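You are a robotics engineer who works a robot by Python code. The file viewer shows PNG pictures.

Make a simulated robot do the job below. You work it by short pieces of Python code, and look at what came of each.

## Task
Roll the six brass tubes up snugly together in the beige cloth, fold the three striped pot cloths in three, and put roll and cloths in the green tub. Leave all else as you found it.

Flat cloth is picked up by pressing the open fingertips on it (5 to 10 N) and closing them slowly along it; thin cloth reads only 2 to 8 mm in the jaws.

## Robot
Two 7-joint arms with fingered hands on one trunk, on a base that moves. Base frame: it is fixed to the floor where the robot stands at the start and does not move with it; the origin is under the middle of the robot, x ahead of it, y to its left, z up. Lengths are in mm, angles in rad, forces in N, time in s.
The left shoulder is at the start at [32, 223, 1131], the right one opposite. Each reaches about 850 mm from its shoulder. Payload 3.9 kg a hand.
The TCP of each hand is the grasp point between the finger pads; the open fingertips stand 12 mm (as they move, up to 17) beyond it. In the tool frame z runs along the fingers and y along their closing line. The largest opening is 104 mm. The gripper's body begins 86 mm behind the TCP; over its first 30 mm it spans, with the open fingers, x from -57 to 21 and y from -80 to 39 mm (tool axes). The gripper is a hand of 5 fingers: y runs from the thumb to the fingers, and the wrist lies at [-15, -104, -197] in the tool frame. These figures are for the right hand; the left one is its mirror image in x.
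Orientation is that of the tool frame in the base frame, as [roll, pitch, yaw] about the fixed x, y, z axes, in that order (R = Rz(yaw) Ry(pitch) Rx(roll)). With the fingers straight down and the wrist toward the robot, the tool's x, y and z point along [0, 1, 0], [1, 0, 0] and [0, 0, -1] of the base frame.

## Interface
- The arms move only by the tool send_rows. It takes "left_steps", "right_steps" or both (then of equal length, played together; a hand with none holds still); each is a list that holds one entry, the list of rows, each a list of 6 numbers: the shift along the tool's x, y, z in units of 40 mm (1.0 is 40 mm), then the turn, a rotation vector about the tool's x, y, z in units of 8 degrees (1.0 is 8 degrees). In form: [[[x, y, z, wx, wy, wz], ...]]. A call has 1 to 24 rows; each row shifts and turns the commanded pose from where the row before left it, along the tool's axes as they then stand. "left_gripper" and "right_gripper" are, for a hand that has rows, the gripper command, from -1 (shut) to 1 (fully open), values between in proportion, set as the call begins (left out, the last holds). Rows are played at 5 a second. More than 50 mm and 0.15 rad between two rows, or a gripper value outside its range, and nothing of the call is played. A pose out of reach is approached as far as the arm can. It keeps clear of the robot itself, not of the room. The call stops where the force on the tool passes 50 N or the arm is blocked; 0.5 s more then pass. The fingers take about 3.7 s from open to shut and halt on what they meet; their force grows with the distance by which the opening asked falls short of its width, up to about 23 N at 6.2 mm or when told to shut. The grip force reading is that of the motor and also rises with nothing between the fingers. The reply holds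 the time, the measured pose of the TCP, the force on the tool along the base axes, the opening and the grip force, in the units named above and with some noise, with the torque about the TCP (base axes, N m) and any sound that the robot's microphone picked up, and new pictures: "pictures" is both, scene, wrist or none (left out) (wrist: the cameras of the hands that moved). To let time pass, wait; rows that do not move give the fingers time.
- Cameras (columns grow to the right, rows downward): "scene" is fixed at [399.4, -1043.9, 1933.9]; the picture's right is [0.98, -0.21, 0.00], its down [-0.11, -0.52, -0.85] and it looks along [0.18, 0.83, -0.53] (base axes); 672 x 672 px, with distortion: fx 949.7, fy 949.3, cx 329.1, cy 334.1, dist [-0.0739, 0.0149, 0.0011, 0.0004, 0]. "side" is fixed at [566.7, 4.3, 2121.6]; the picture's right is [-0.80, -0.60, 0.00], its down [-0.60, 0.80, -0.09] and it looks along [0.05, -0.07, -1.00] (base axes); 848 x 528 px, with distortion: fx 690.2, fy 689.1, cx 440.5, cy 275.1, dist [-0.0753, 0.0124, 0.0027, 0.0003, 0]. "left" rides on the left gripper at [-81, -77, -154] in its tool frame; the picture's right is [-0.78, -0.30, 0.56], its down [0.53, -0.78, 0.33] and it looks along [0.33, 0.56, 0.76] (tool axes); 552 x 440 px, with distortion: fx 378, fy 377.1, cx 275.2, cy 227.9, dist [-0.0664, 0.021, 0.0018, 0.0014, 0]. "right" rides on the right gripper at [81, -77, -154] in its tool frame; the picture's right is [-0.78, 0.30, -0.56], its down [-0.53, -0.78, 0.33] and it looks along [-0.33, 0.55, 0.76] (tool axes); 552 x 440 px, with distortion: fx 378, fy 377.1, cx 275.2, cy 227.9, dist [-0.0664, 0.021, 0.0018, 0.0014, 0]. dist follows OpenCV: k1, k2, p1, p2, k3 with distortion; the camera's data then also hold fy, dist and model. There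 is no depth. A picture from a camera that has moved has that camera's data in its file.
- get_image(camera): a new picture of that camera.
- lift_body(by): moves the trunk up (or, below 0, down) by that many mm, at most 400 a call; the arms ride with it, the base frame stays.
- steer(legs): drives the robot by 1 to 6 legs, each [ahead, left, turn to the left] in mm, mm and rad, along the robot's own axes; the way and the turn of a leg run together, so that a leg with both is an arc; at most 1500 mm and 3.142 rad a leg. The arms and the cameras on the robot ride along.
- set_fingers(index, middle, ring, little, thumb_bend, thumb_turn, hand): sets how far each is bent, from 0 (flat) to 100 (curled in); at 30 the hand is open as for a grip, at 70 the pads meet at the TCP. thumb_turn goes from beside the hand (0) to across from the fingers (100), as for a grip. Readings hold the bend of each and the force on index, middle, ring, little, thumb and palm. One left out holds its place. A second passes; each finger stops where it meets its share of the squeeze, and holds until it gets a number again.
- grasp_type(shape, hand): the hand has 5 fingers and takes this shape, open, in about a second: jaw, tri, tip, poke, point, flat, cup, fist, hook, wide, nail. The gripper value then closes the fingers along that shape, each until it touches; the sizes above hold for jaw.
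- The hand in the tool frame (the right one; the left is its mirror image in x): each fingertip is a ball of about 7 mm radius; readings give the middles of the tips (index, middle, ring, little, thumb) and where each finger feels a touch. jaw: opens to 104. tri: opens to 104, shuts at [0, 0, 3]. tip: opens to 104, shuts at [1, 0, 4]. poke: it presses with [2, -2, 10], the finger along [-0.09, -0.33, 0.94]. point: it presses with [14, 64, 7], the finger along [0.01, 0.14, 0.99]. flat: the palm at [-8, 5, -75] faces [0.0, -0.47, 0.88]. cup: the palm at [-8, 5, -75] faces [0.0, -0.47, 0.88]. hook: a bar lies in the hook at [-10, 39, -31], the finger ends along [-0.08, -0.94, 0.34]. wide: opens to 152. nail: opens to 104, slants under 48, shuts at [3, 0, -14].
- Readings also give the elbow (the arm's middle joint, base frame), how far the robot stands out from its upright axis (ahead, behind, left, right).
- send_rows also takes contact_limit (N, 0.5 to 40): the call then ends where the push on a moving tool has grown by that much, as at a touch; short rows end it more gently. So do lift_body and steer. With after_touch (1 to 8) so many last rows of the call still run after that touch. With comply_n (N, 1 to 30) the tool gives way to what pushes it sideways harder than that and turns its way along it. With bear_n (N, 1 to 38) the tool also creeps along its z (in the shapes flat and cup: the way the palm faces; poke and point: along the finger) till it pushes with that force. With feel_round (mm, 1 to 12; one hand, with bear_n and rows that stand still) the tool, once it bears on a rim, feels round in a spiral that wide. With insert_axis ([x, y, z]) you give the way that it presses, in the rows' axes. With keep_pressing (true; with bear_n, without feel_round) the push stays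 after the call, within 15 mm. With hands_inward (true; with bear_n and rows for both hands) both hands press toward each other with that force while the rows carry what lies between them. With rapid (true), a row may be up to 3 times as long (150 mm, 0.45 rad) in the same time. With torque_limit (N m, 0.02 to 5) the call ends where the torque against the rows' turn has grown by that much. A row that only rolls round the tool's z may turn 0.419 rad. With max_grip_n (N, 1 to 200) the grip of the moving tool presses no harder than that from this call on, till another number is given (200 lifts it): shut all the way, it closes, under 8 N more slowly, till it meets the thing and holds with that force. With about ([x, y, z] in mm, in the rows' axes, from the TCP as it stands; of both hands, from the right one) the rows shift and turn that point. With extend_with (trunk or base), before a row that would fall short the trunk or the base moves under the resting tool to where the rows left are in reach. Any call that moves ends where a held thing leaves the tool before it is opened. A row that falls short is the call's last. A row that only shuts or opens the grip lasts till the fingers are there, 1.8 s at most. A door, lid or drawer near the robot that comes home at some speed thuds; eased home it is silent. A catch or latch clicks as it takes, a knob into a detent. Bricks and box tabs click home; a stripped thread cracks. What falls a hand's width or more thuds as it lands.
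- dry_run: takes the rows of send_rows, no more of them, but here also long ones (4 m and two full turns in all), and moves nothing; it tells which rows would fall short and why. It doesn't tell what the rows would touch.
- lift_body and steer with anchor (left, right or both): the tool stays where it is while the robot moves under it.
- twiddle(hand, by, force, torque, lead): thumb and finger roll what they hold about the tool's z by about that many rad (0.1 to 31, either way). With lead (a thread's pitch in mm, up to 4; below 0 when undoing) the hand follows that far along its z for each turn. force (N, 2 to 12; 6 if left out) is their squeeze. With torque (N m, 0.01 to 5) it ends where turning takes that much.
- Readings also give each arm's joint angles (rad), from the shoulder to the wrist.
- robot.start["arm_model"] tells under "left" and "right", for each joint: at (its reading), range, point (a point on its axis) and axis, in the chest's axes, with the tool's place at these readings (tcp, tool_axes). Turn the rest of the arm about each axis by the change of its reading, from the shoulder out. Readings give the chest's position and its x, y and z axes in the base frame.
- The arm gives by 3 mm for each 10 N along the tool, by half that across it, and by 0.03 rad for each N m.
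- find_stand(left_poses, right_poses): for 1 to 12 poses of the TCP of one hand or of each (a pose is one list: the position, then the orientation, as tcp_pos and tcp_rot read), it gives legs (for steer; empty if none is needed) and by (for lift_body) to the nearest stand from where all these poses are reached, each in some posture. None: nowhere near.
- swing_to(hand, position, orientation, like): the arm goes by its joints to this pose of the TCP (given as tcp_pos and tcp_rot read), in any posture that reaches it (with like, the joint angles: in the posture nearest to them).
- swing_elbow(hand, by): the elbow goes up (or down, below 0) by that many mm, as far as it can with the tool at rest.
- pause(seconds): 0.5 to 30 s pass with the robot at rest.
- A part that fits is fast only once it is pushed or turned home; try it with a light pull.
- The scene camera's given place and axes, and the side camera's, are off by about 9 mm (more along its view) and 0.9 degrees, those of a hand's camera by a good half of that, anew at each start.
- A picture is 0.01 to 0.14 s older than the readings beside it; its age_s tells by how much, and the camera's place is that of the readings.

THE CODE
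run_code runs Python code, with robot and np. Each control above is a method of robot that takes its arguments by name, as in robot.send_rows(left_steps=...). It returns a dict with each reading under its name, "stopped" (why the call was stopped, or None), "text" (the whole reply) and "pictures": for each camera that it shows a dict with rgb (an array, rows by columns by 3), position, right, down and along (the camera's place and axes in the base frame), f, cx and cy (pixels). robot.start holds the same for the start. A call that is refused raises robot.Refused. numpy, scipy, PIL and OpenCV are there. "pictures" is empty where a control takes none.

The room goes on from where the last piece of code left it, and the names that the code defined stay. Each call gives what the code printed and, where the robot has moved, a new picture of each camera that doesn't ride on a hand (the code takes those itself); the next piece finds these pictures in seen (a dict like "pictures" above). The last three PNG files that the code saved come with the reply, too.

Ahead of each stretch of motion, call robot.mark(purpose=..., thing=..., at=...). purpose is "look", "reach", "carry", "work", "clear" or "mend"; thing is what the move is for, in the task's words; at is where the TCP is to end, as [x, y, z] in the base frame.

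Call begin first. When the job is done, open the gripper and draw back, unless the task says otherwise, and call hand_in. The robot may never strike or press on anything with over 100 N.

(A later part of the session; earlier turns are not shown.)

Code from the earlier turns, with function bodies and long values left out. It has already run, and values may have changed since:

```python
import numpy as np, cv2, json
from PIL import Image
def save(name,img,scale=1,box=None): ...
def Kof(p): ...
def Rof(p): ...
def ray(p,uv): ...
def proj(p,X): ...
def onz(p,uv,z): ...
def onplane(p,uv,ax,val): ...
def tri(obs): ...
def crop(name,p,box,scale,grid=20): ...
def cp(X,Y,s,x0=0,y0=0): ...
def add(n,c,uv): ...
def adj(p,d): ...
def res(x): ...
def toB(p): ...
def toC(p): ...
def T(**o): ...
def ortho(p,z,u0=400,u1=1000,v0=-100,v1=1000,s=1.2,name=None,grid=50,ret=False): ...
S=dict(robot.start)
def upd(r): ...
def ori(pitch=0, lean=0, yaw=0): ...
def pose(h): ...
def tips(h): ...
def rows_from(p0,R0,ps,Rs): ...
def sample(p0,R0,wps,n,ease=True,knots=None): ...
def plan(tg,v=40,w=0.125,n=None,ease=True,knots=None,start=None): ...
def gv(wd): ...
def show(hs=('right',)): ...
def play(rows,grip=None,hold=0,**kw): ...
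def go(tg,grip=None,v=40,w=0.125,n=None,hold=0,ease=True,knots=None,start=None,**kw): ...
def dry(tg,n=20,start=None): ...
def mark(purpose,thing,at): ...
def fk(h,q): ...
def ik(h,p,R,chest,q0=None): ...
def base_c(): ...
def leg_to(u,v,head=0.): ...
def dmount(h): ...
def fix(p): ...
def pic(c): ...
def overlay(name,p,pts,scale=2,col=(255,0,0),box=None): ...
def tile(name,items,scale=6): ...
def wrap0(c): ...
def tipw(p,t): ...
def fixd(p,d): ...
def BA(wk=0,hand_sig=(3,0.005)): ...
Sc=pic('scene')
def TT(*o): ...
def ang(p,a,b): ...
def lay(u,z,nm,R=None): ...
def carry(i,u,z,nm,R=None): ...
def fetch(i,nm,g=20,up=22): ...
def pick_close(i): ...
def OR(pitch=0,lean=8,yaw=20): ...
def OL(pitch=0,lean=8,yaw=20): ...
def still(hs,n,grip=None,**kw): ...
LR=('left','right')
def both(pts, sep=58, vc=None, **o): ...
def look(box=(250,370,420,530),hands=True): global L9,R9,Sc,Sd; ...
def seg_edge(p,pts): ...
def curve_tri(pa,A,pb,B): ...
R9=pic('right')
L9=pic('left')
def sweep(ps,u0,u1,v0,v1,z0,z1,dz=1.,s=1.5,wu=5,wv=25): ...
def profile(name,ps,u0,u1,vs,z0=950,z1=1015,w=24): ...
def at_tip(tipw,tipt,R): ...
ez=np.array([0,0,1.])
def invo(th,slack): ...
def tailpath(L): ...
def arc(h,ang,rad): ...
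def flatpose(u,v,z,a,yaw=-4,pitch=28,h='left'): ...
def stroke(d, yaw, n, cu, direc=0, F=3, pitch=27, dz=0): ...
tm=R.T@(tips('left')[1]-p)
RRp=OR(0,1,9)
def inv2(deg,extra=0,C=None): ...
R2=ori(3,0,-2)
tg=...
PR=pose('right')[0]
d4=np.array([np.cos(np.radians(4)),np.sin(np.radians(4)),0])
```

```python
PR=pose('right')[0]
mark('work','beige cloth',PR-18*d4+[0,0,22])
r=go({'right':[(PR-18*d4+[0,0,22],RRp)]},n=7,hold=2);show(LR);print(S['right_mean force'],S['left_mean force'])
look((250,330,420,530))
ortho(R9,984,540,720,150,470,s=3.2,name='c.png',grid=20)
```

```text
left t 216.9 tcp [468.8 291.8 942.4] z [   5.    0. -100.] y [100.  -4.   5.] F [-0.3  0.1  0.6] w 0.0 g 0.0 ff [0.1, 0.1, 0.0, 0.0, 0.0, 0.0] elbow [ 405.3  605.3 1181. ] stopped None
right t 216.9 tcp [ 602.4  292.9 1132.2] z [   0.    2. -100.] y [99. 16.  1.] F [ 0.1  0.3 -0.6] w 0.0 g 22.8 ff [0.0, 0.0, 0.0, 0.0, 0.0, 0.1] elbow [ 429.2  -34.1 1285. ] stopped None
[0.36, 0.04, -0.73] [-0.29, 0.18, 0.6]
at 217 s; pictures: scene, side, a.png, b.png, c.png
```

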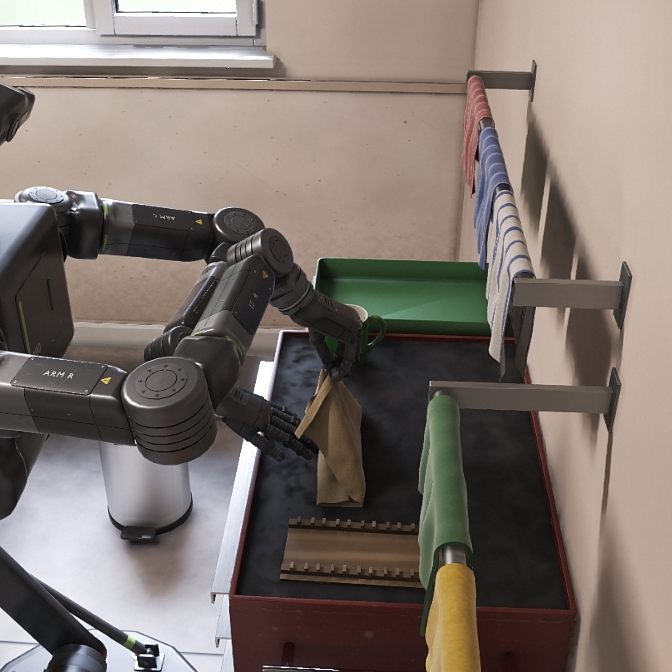

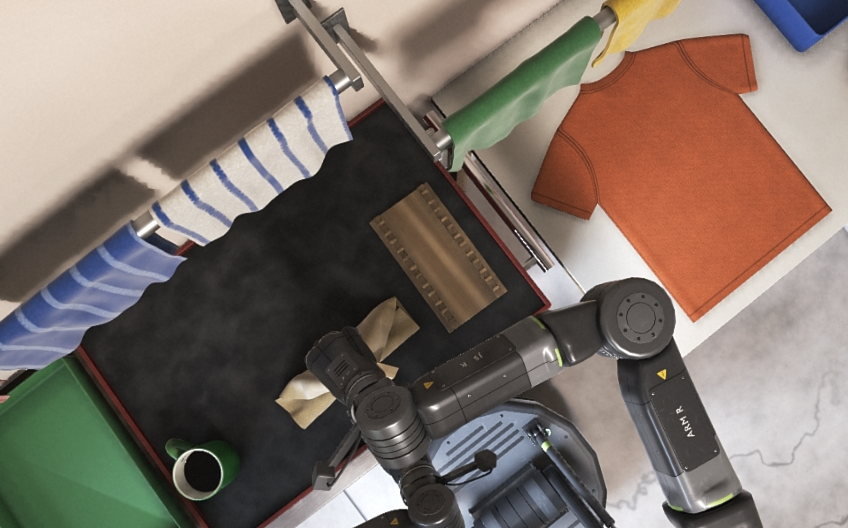

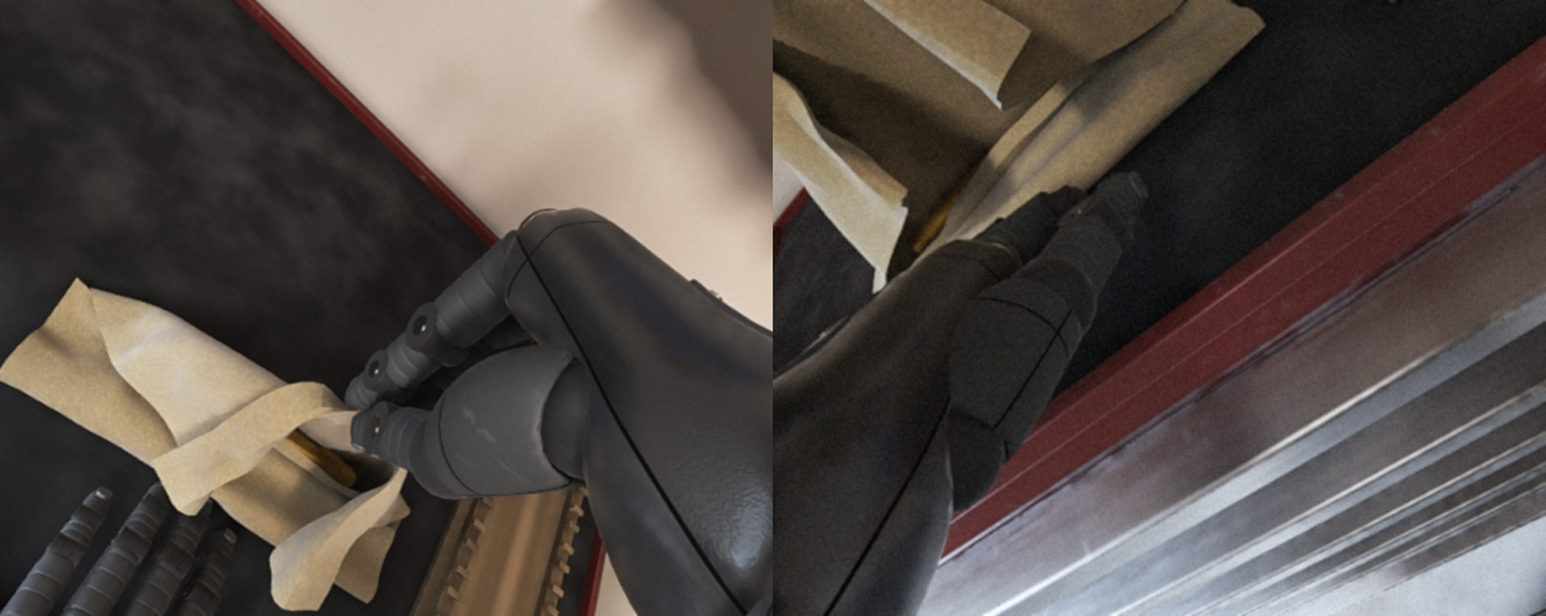

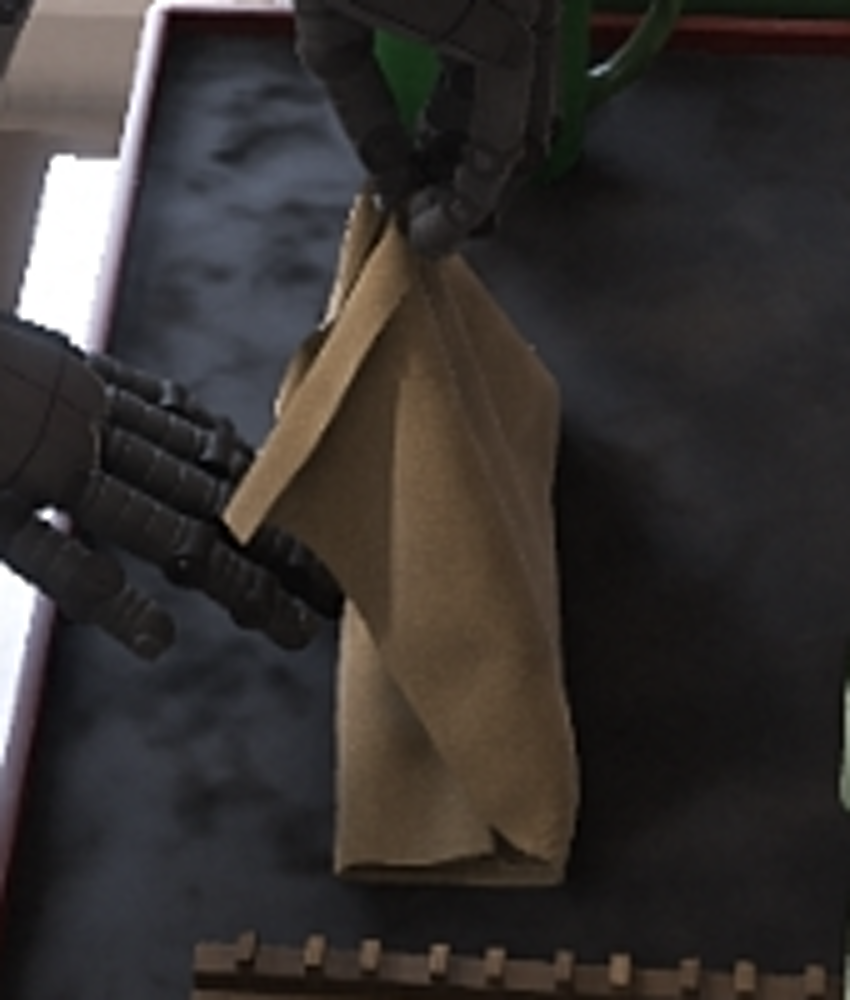

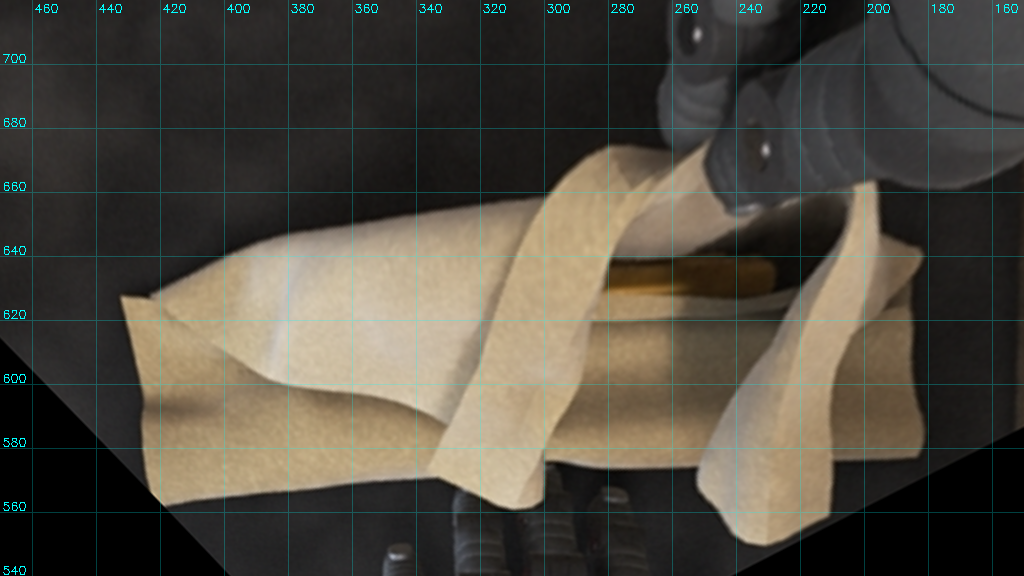

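```python
crop('a.png',R9,(130,270,310,420),6.5,grid=20)
crop('b.png',L9,(70,0,270,200),5.5,grid=20)
print(toC(R9['position']),toC(L9['position']))
ims=[]
for z in (976,984,992):
    a=ortho(R9,z,570,670,200,400,s=3,grid=0,ret=True);b=ortho(L9,z,570,670,200,400,s=3,grid=0,ret=True)
    ims.append(np.hstack([a,b]))
Image.fromarray(np.vstack(ims)).save('c.png')
```

```text
[ 509.2  357.9 1288.7] [ 381.1  208.1 1095.2]
at 217 s; pictures: a.png, b.png, c.png
```

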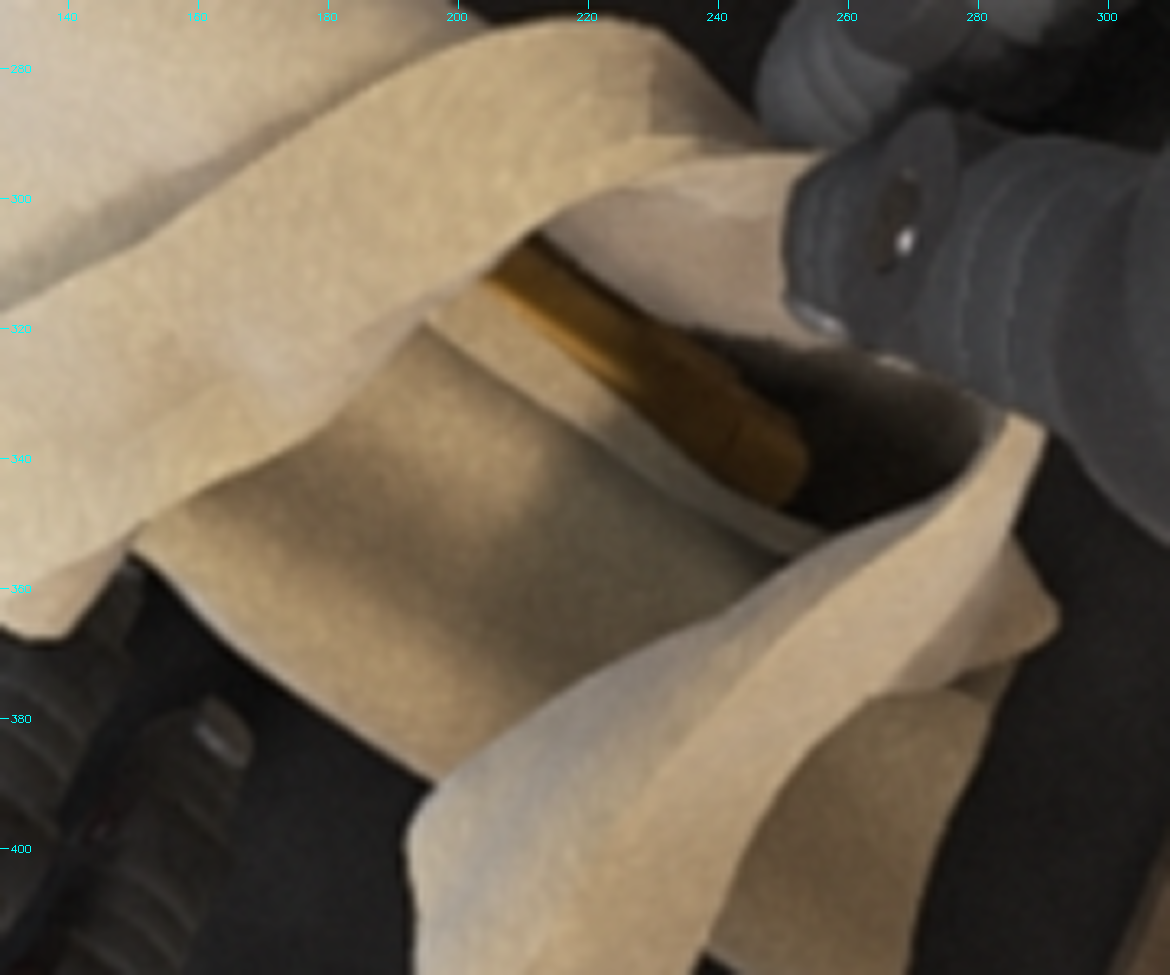

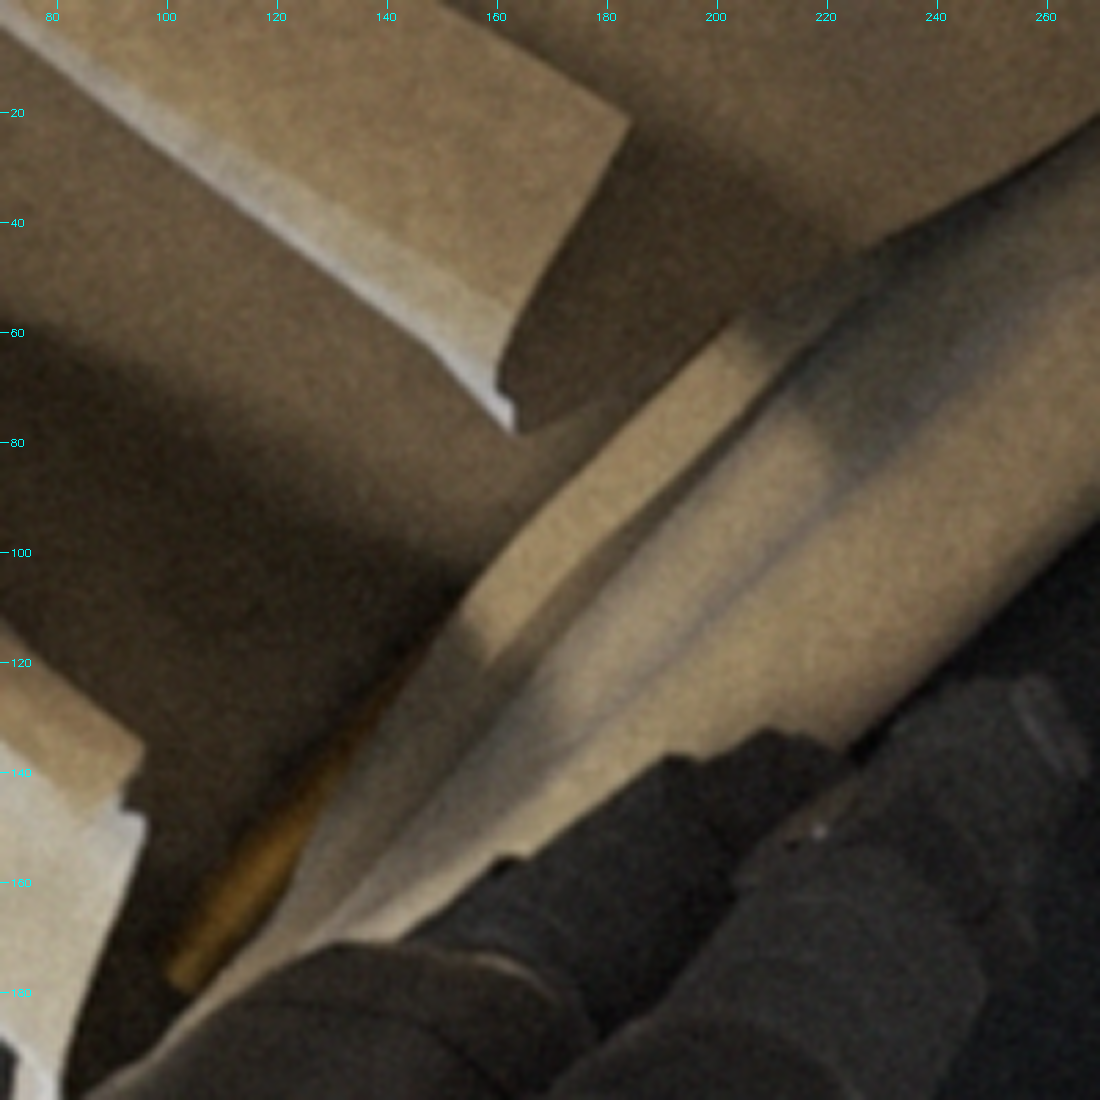

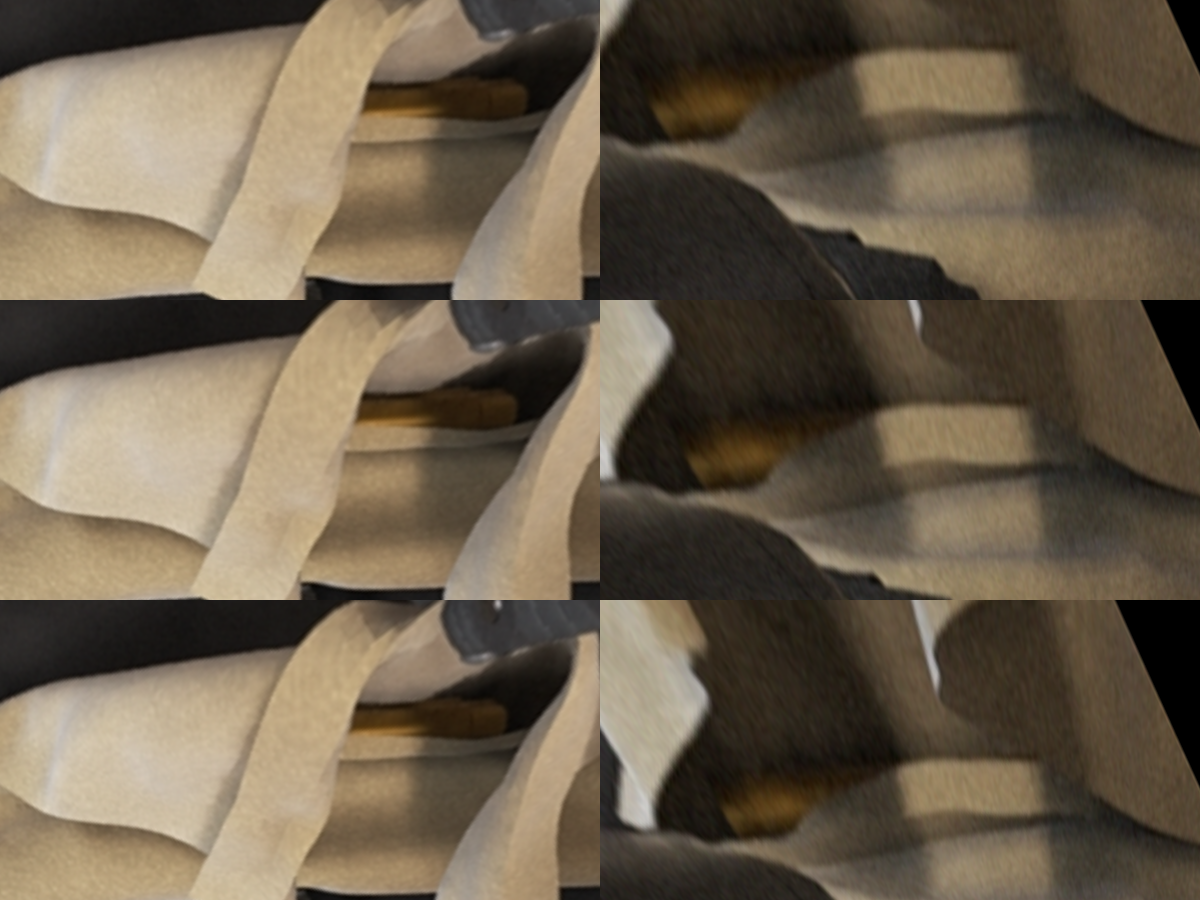

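```python
PR=pose('right')[0]
mark('work','beige cloth',PR-42*d4+[0,0,3])
r=go({'right':[(PR-18*d4+[0,0,4],RRp),(PR-42*d4+[0,0,3],RRp)]},n=8,hold=2);show(LR);print(S['right_mean force'],S['left_mean force'])
look((250,330,420,530))
ims=[]
for z in (976,986):
    a=ortho(R9,z,540,670,180,440,s=2.4,name='c.png',grid=20);a=np.array(Image.open('c.png'));b=ortho(L9,z,540,670,180,440,s=2.4,name='c.png',grid=20);b=np.array(Image.open('c.png'))
    ims.append(np.hstack([a,b]))
Image.fromarray(np.vstack(ims)).save('c.png')
```

```text
left t 219.2 tcp [468.7 291.7 942.1] z [   5.    0. -100.] y [100.  -4.   5.] F [-0.8 -0.   0. ] w 0.0 g 0.0 ff [0.0, 0.0, 0.0, 0.1, 0.1, 0.0] elbow [ 406.   606.5 1179. ] stopped None
right t 219.2 tcp [ 560.7  290.2 1135.4] z [  -1.    2. -100.] y [99. 16. -0.] F [ 0.6  0.3 -0.6] w 0.0 g 23.1 ff [0.1, 0.0, 0.0, 0.1, 0.0, 0.0] elbow [ 426.6  -43.2 1292. ] stopped None
[0.49, 0.12, -0.66] [-0.6, 0.21, 0.07]
at 219 s; pictures: scene, side, a.png, b.png, c.png
```

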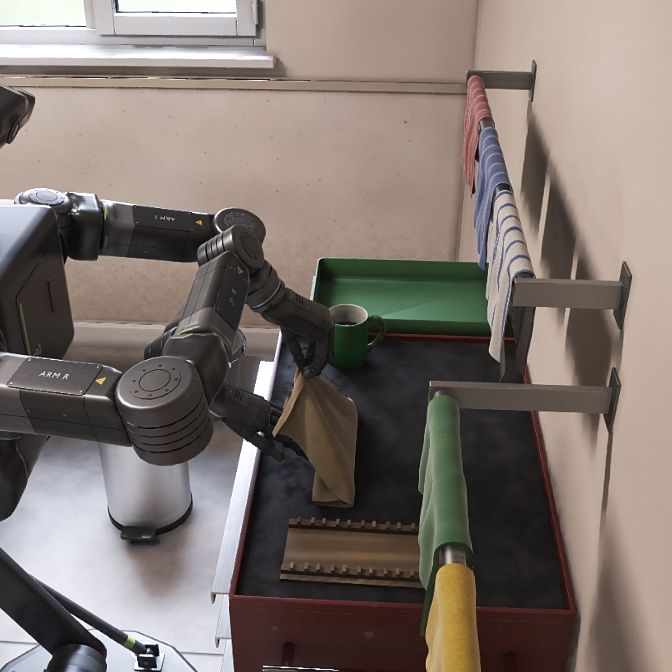

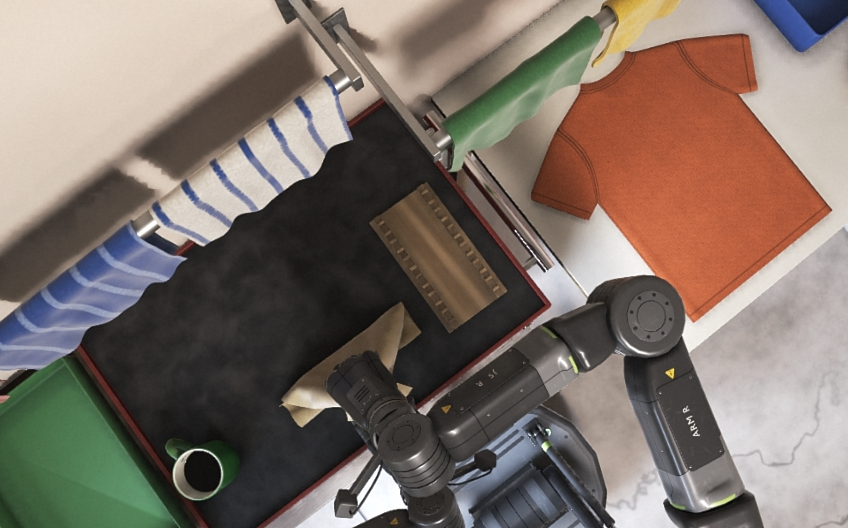

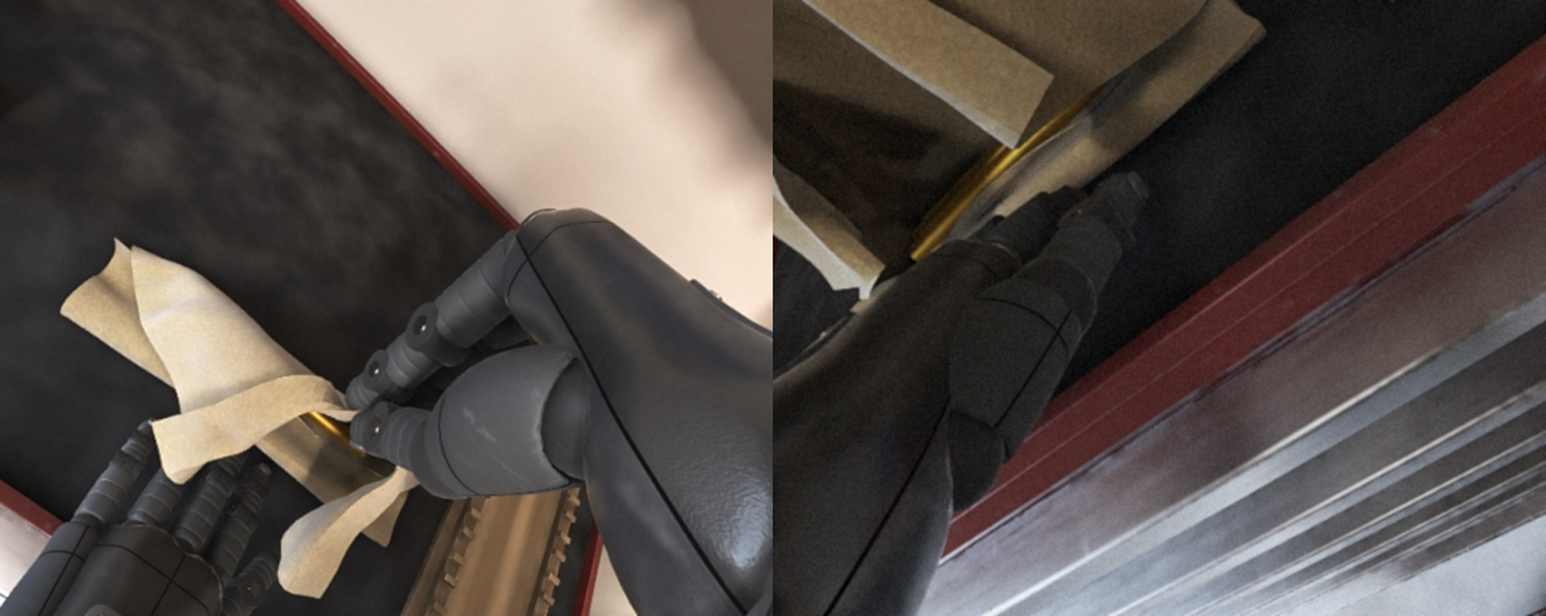

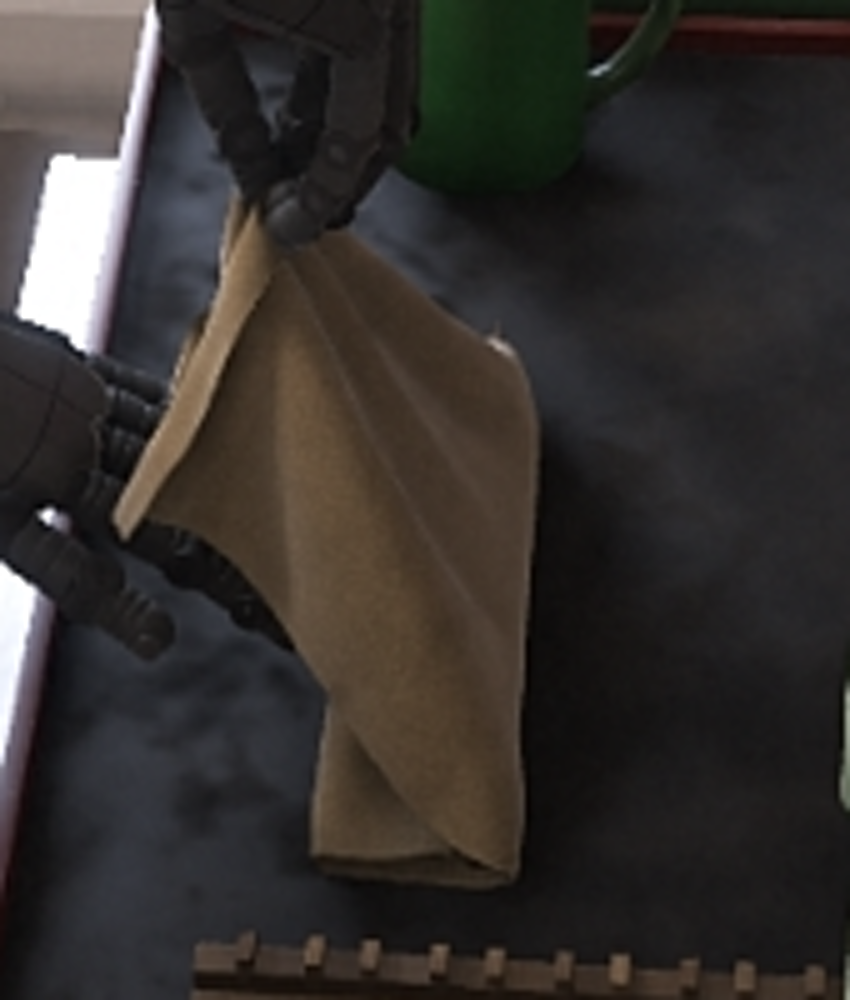

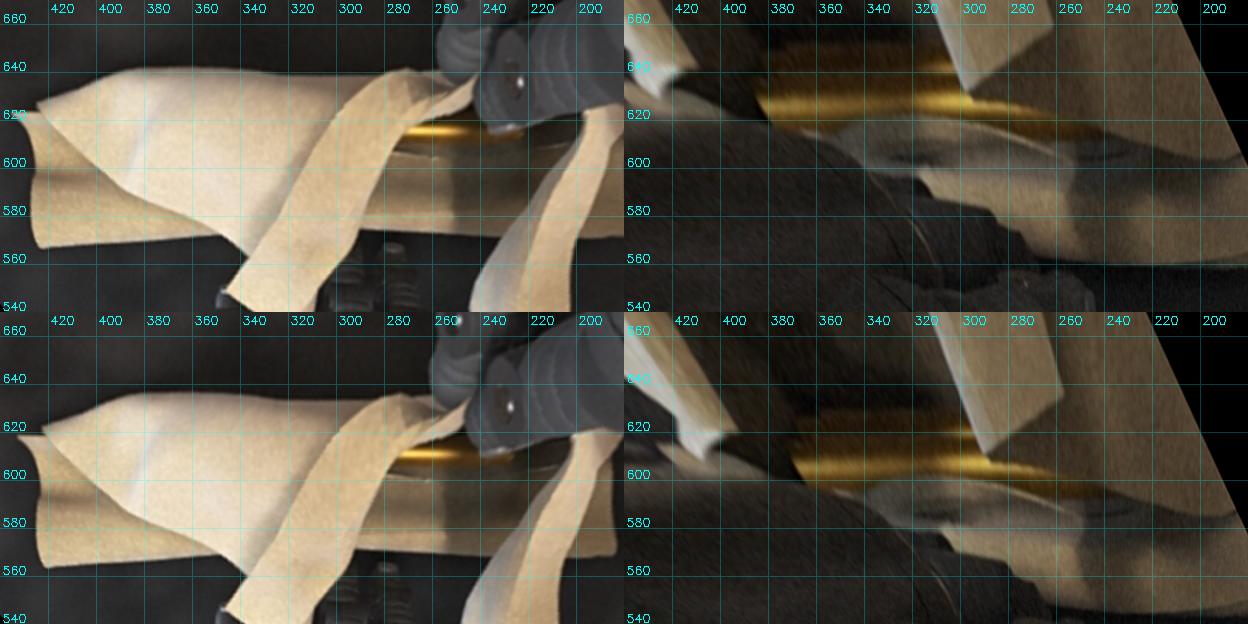

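```python
crop('a.png',R9,(30,160,330,440),3.6,grid=20)
crop('b.png',L9,(0,0,360,260),3.2,grid=20)
crop('c.png',Sc,(260,360,370,520),7,grid=10)
```

```text
at 219 s; pictures: a.png, b.png, c.png
```

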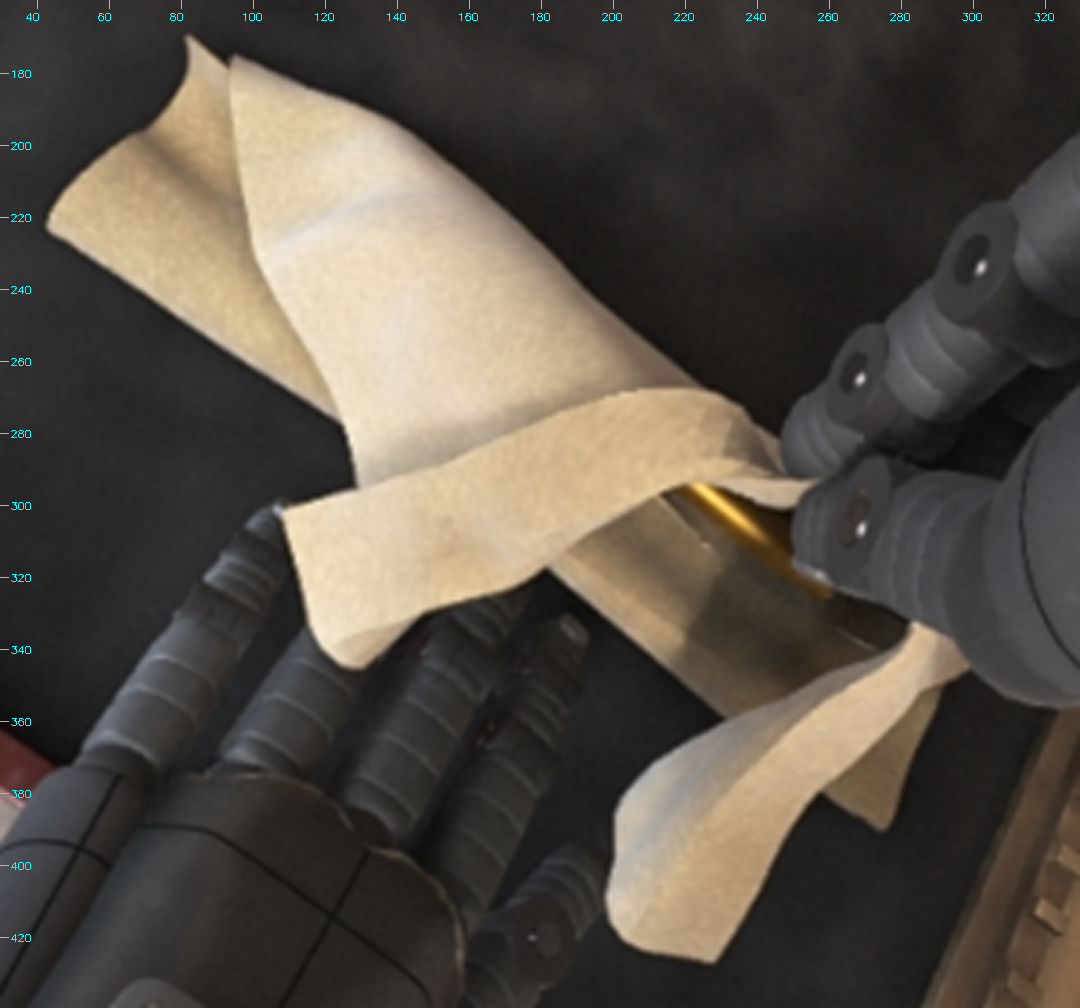

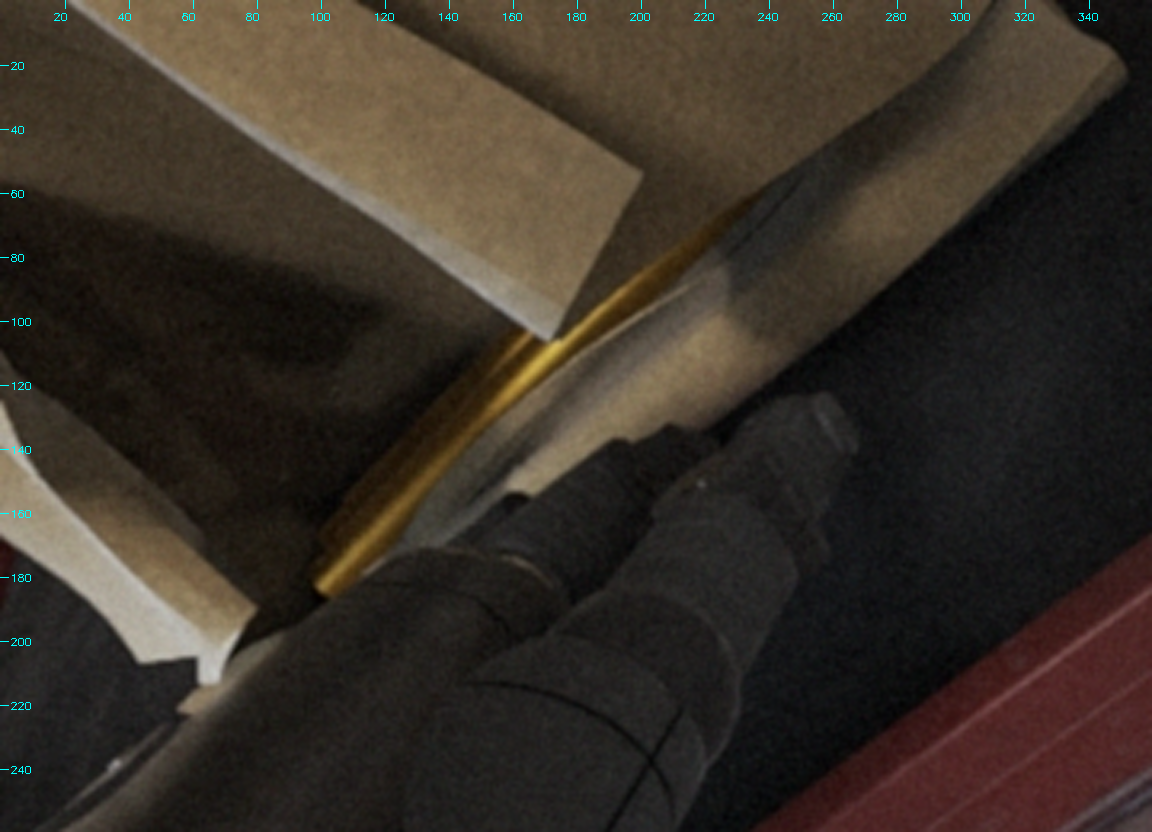

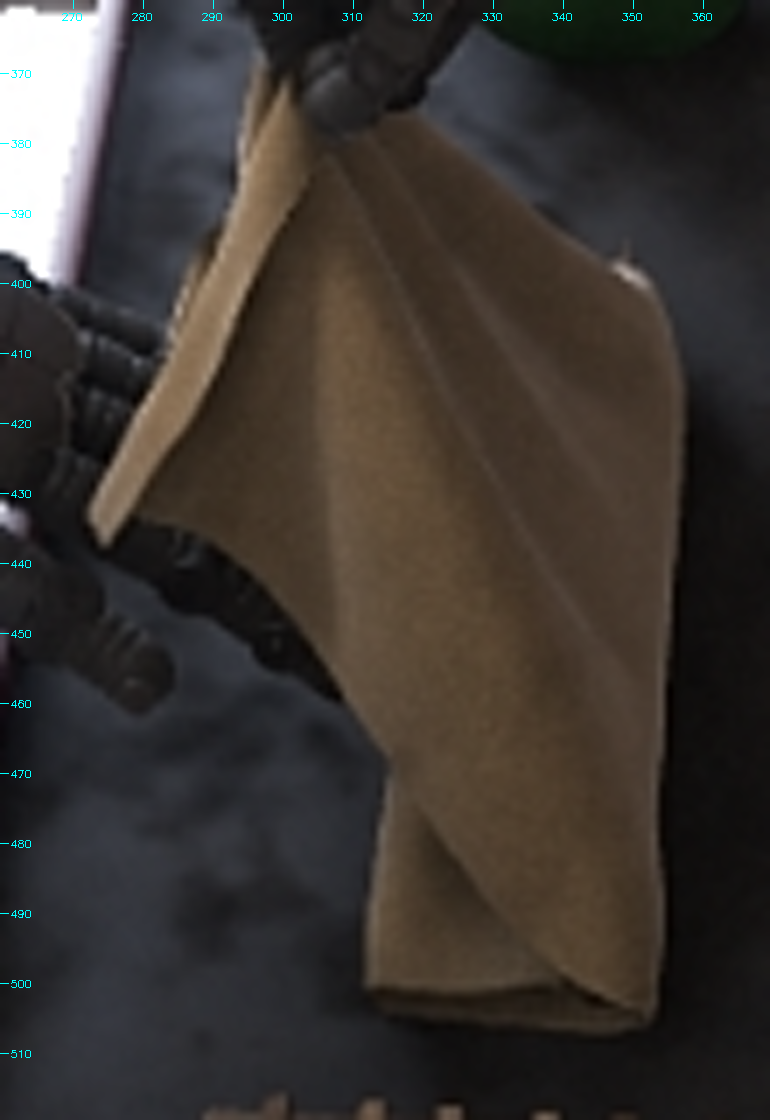

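```python
print('right corner',TT((R9,(228,426.5)),(L9,(201,54)),(Sc,(275,437.5))))
print('right fold',TT((R9,(201,417)),(L9,(173,105)),(Sc,(272.5,433))))
print('left corner',TT((R9,(108,301)),(L9,(44,206))))
print('left fold',TT((R9,(126,344)),(L9,(66,213))))
print('tube left end', [toC(onz(L9,(101,183),z)) for z in (976,980,984)])
```

```text
right corner (array([ 514.8,  234.2, 1038.2]), [[1.2, -2.1], [-2.3, 0.5], [-1.0, 0.6]])
right fold (array([ 510. ,  253. , 1033.5]), [[0.1, -0.7], [1.2, -0.1], [-0.2, -0.2]])
left corner (array([ 536. ,  347.2, 1031.7]), [[1.6, -0.2], [-0.5, 1.9]])
left fold (array([ 517.8,  324.1, 1032. ]), [[-5.6, 1.2], [1.5, -7.4]])
tube left end [array([624.4, 380.5, 976. ]), array([616.3, 374.7, 980. ]), array([608.1, 368.9, 984. ])]
at 219 s; pictures: none, as the robot has not moved
```

```python
PR,RR_=pose('right');PL,RL_=pose('left')
D=np.array([125,3,0.])
mark('carry','beige cloth',PR+D)
tg={'right':[(PR+D+[3,0,-1],RR_)],'left':[(PL+D,RL_)]}
r=go(tg,n=12,hold=2);show(LR);print(S['right_mean force'],S['left_mean force'],tips('left')[1])
look((320,330,490,530))
ims=[]
for z in (976,986):
    a=ortho(R9,z,665,795,180,440,s=2.4,name='c.png',grid=20);a=np.array(Image.open('c.png'));b=ortho(L9,z,665,795,180,440,s=2.4,name='c.png',grid=20);b=np.array(Image.open('c.png'))
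    ims.append(np.hstack([a,b]))
Image.fromarray(np.vstack(ims)).save('c.png')
```

```text
left t 222.8 tcp [594.5 295.3 942.2] z [   6.    0. -100.] y [100.  -4.   6.] F [-0.2  0.2  1.3] w 0.0 g 0.0 ff [0.1, 1.0, 0.0, 0.0, 0.0, 0.0] elbow [ 412.2  603.  1200. ] stopped None
right t 222.8 tcp [ 688.6  293.4 1134.4] z [  -1.    2. -100.] y [99. 16. -0.] F [ 0.2  0.1 -0.6] w 0.0 g 23.4 ff [0.0, 0.0, 0.1, 0.0, 0.0, 0.0] elbow [ 435.6   -1.2 1288. ] stopped None
[0.28, -0.02, -0.46] [-0.73, 0.19, 1.23] [699.7 301.8 965.7]
at 223 s; pictures: scene, side, a.png, b.png, c.png
```

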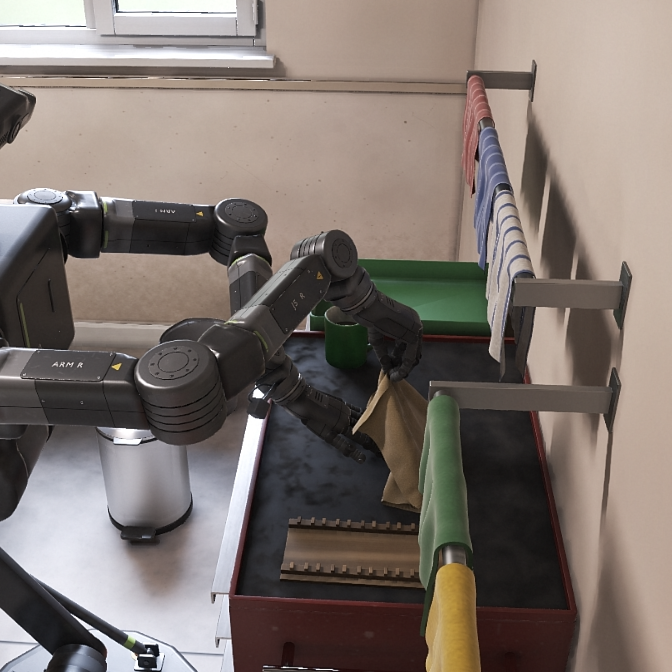

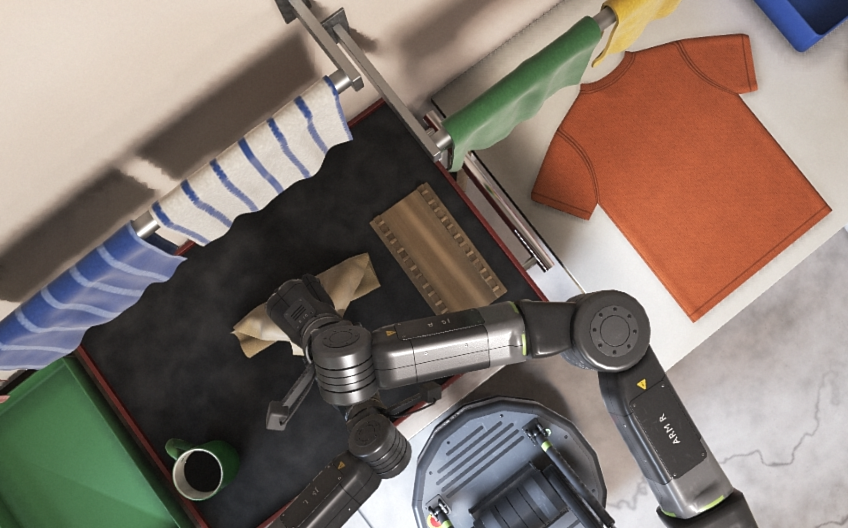

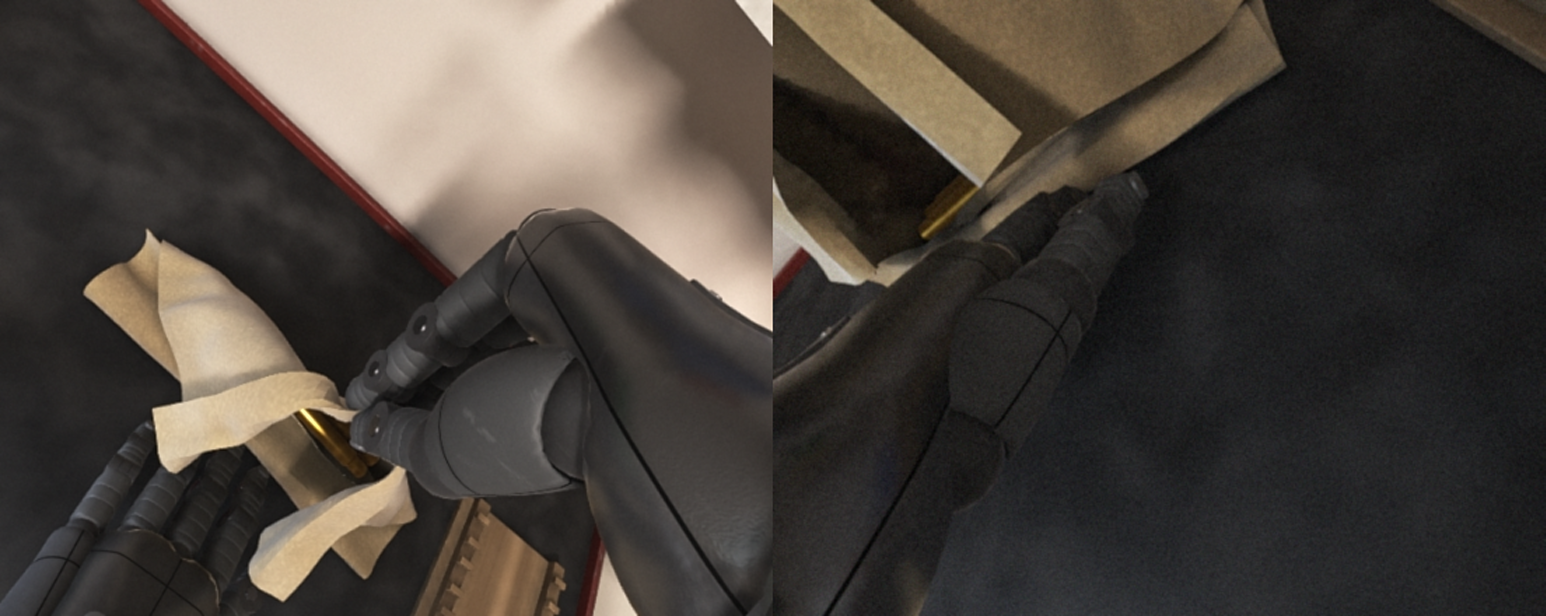

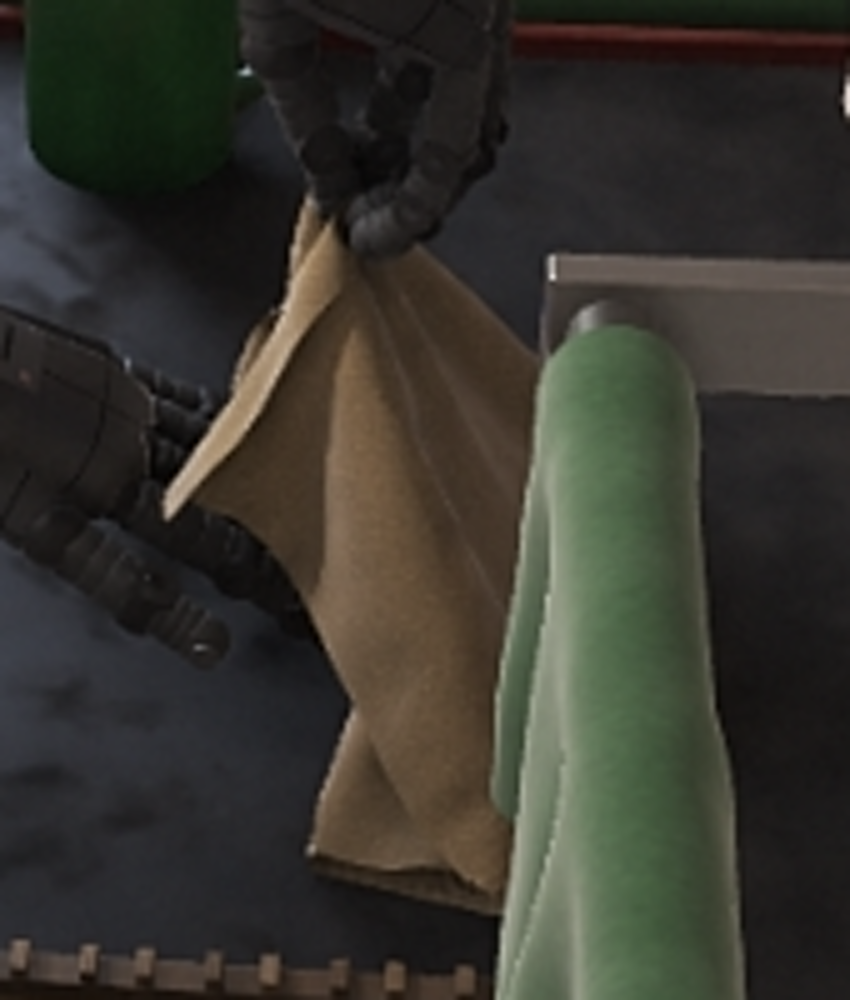

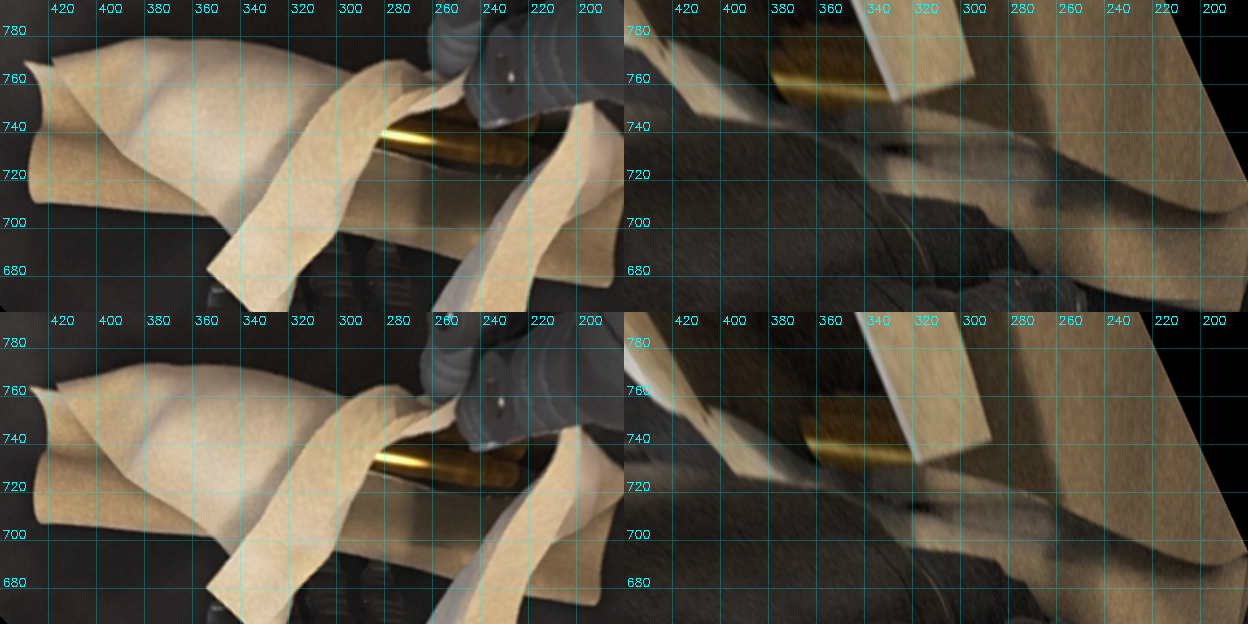

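```python
PR,RR_=pose('right');PL,RL_=pose('left');t1=tips('left')[1];tm=RL_.T@(t1-PL)
dm=np.array([np.cos(np.radians(-9)),np.sin(np.radians(-9)),0])
CT=np.array([742,292,977.4])
def inv3(deg,extra=0):
    th=np.radians(deg);L=168.3-(deg-120)*0.122+extra
    return CT+(7*np.sin(th)+L*np.cos(th))*dm+(-7*np.cos(th)+L*np.sin(th)+4.5)*ez
print(PR,inv3(112),inv3(135))
RRq=OR(0,1,0)
R2=ori(17,0,-7)
tg={'right':[(inv3(123,-3),OR(0,1,5)),(inv3(135,-2),RRq)],'left':[(at_tip(t1+[0,0,0.6],tm,ori(12,0,-5)),ori(12,0,-5)),(at_tip(t1+[0,0,1.2],tm,R2),R2)]}
mark('work','beige cloth',tg['right'][-1][0])
r=go(tg,n=10,hold=2);show(LR);print(S['right_mean force'],S['left_mean force'],tips('left'))
look((300,330,470,530))
def o2(u0,u1,zs=(976,986),v0=160,v1=440):
    ims=[]
    for z in zs:
        ortho(R9,z,u0,u1,v0,v1,s=2.4,name='c.png',grid=20);a=np.array(Image.open('c.png'));ortho(L9,z,u0,u1,v0,v1,s=2.4,name='c.png',grid=20);b=np.array(Image.open('c.png'))
        ims.append(np.hstack([a,b]))
    Image.fromarray(np.vstack(ims)).save('c.png')
o2(650,795)
```

```text
[ 688.6  293.4 1134.4] [ 685.8  300.9 1141.5] [ 630.6  309.6 1104.6]
left t 226.9 tcp [603.1 302.1 919.8] z [ 29.  -4. -96.] y [ 95. -11.  29.] F [-1.   0.3  0. ] w 0.0 g 0.0 ff [0.0, 0.0, 0.0, 0.0, 0.0, 0.0] elbow [ 396.9  620.5 1170. ] stopped None
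right t 226.9 tcp [ 632.5  309.8 1103.1] z [   0.    1. -100.] y [100.   0.   0.] F [ 1.  -0.  -0.9] w 0.0 g 23.3 ff [0.0, 0.0, 0.0, 0.0, 0.0, 0.0] elbow [ 436.7    2.3 1275. ] stopped None
[0.88, -0.33, -0.86] [-0.71, 0.58, 0.14] [[685.7 279.8 970.1]
 [699.6 302.5 973.1]
 [691.9 323.8 970.4]
 [670.  349.8 975.8]
 [638.2 257.7 981.2]]
at 227 s; pictures: scene, side, a.png, b.png, c.png
```

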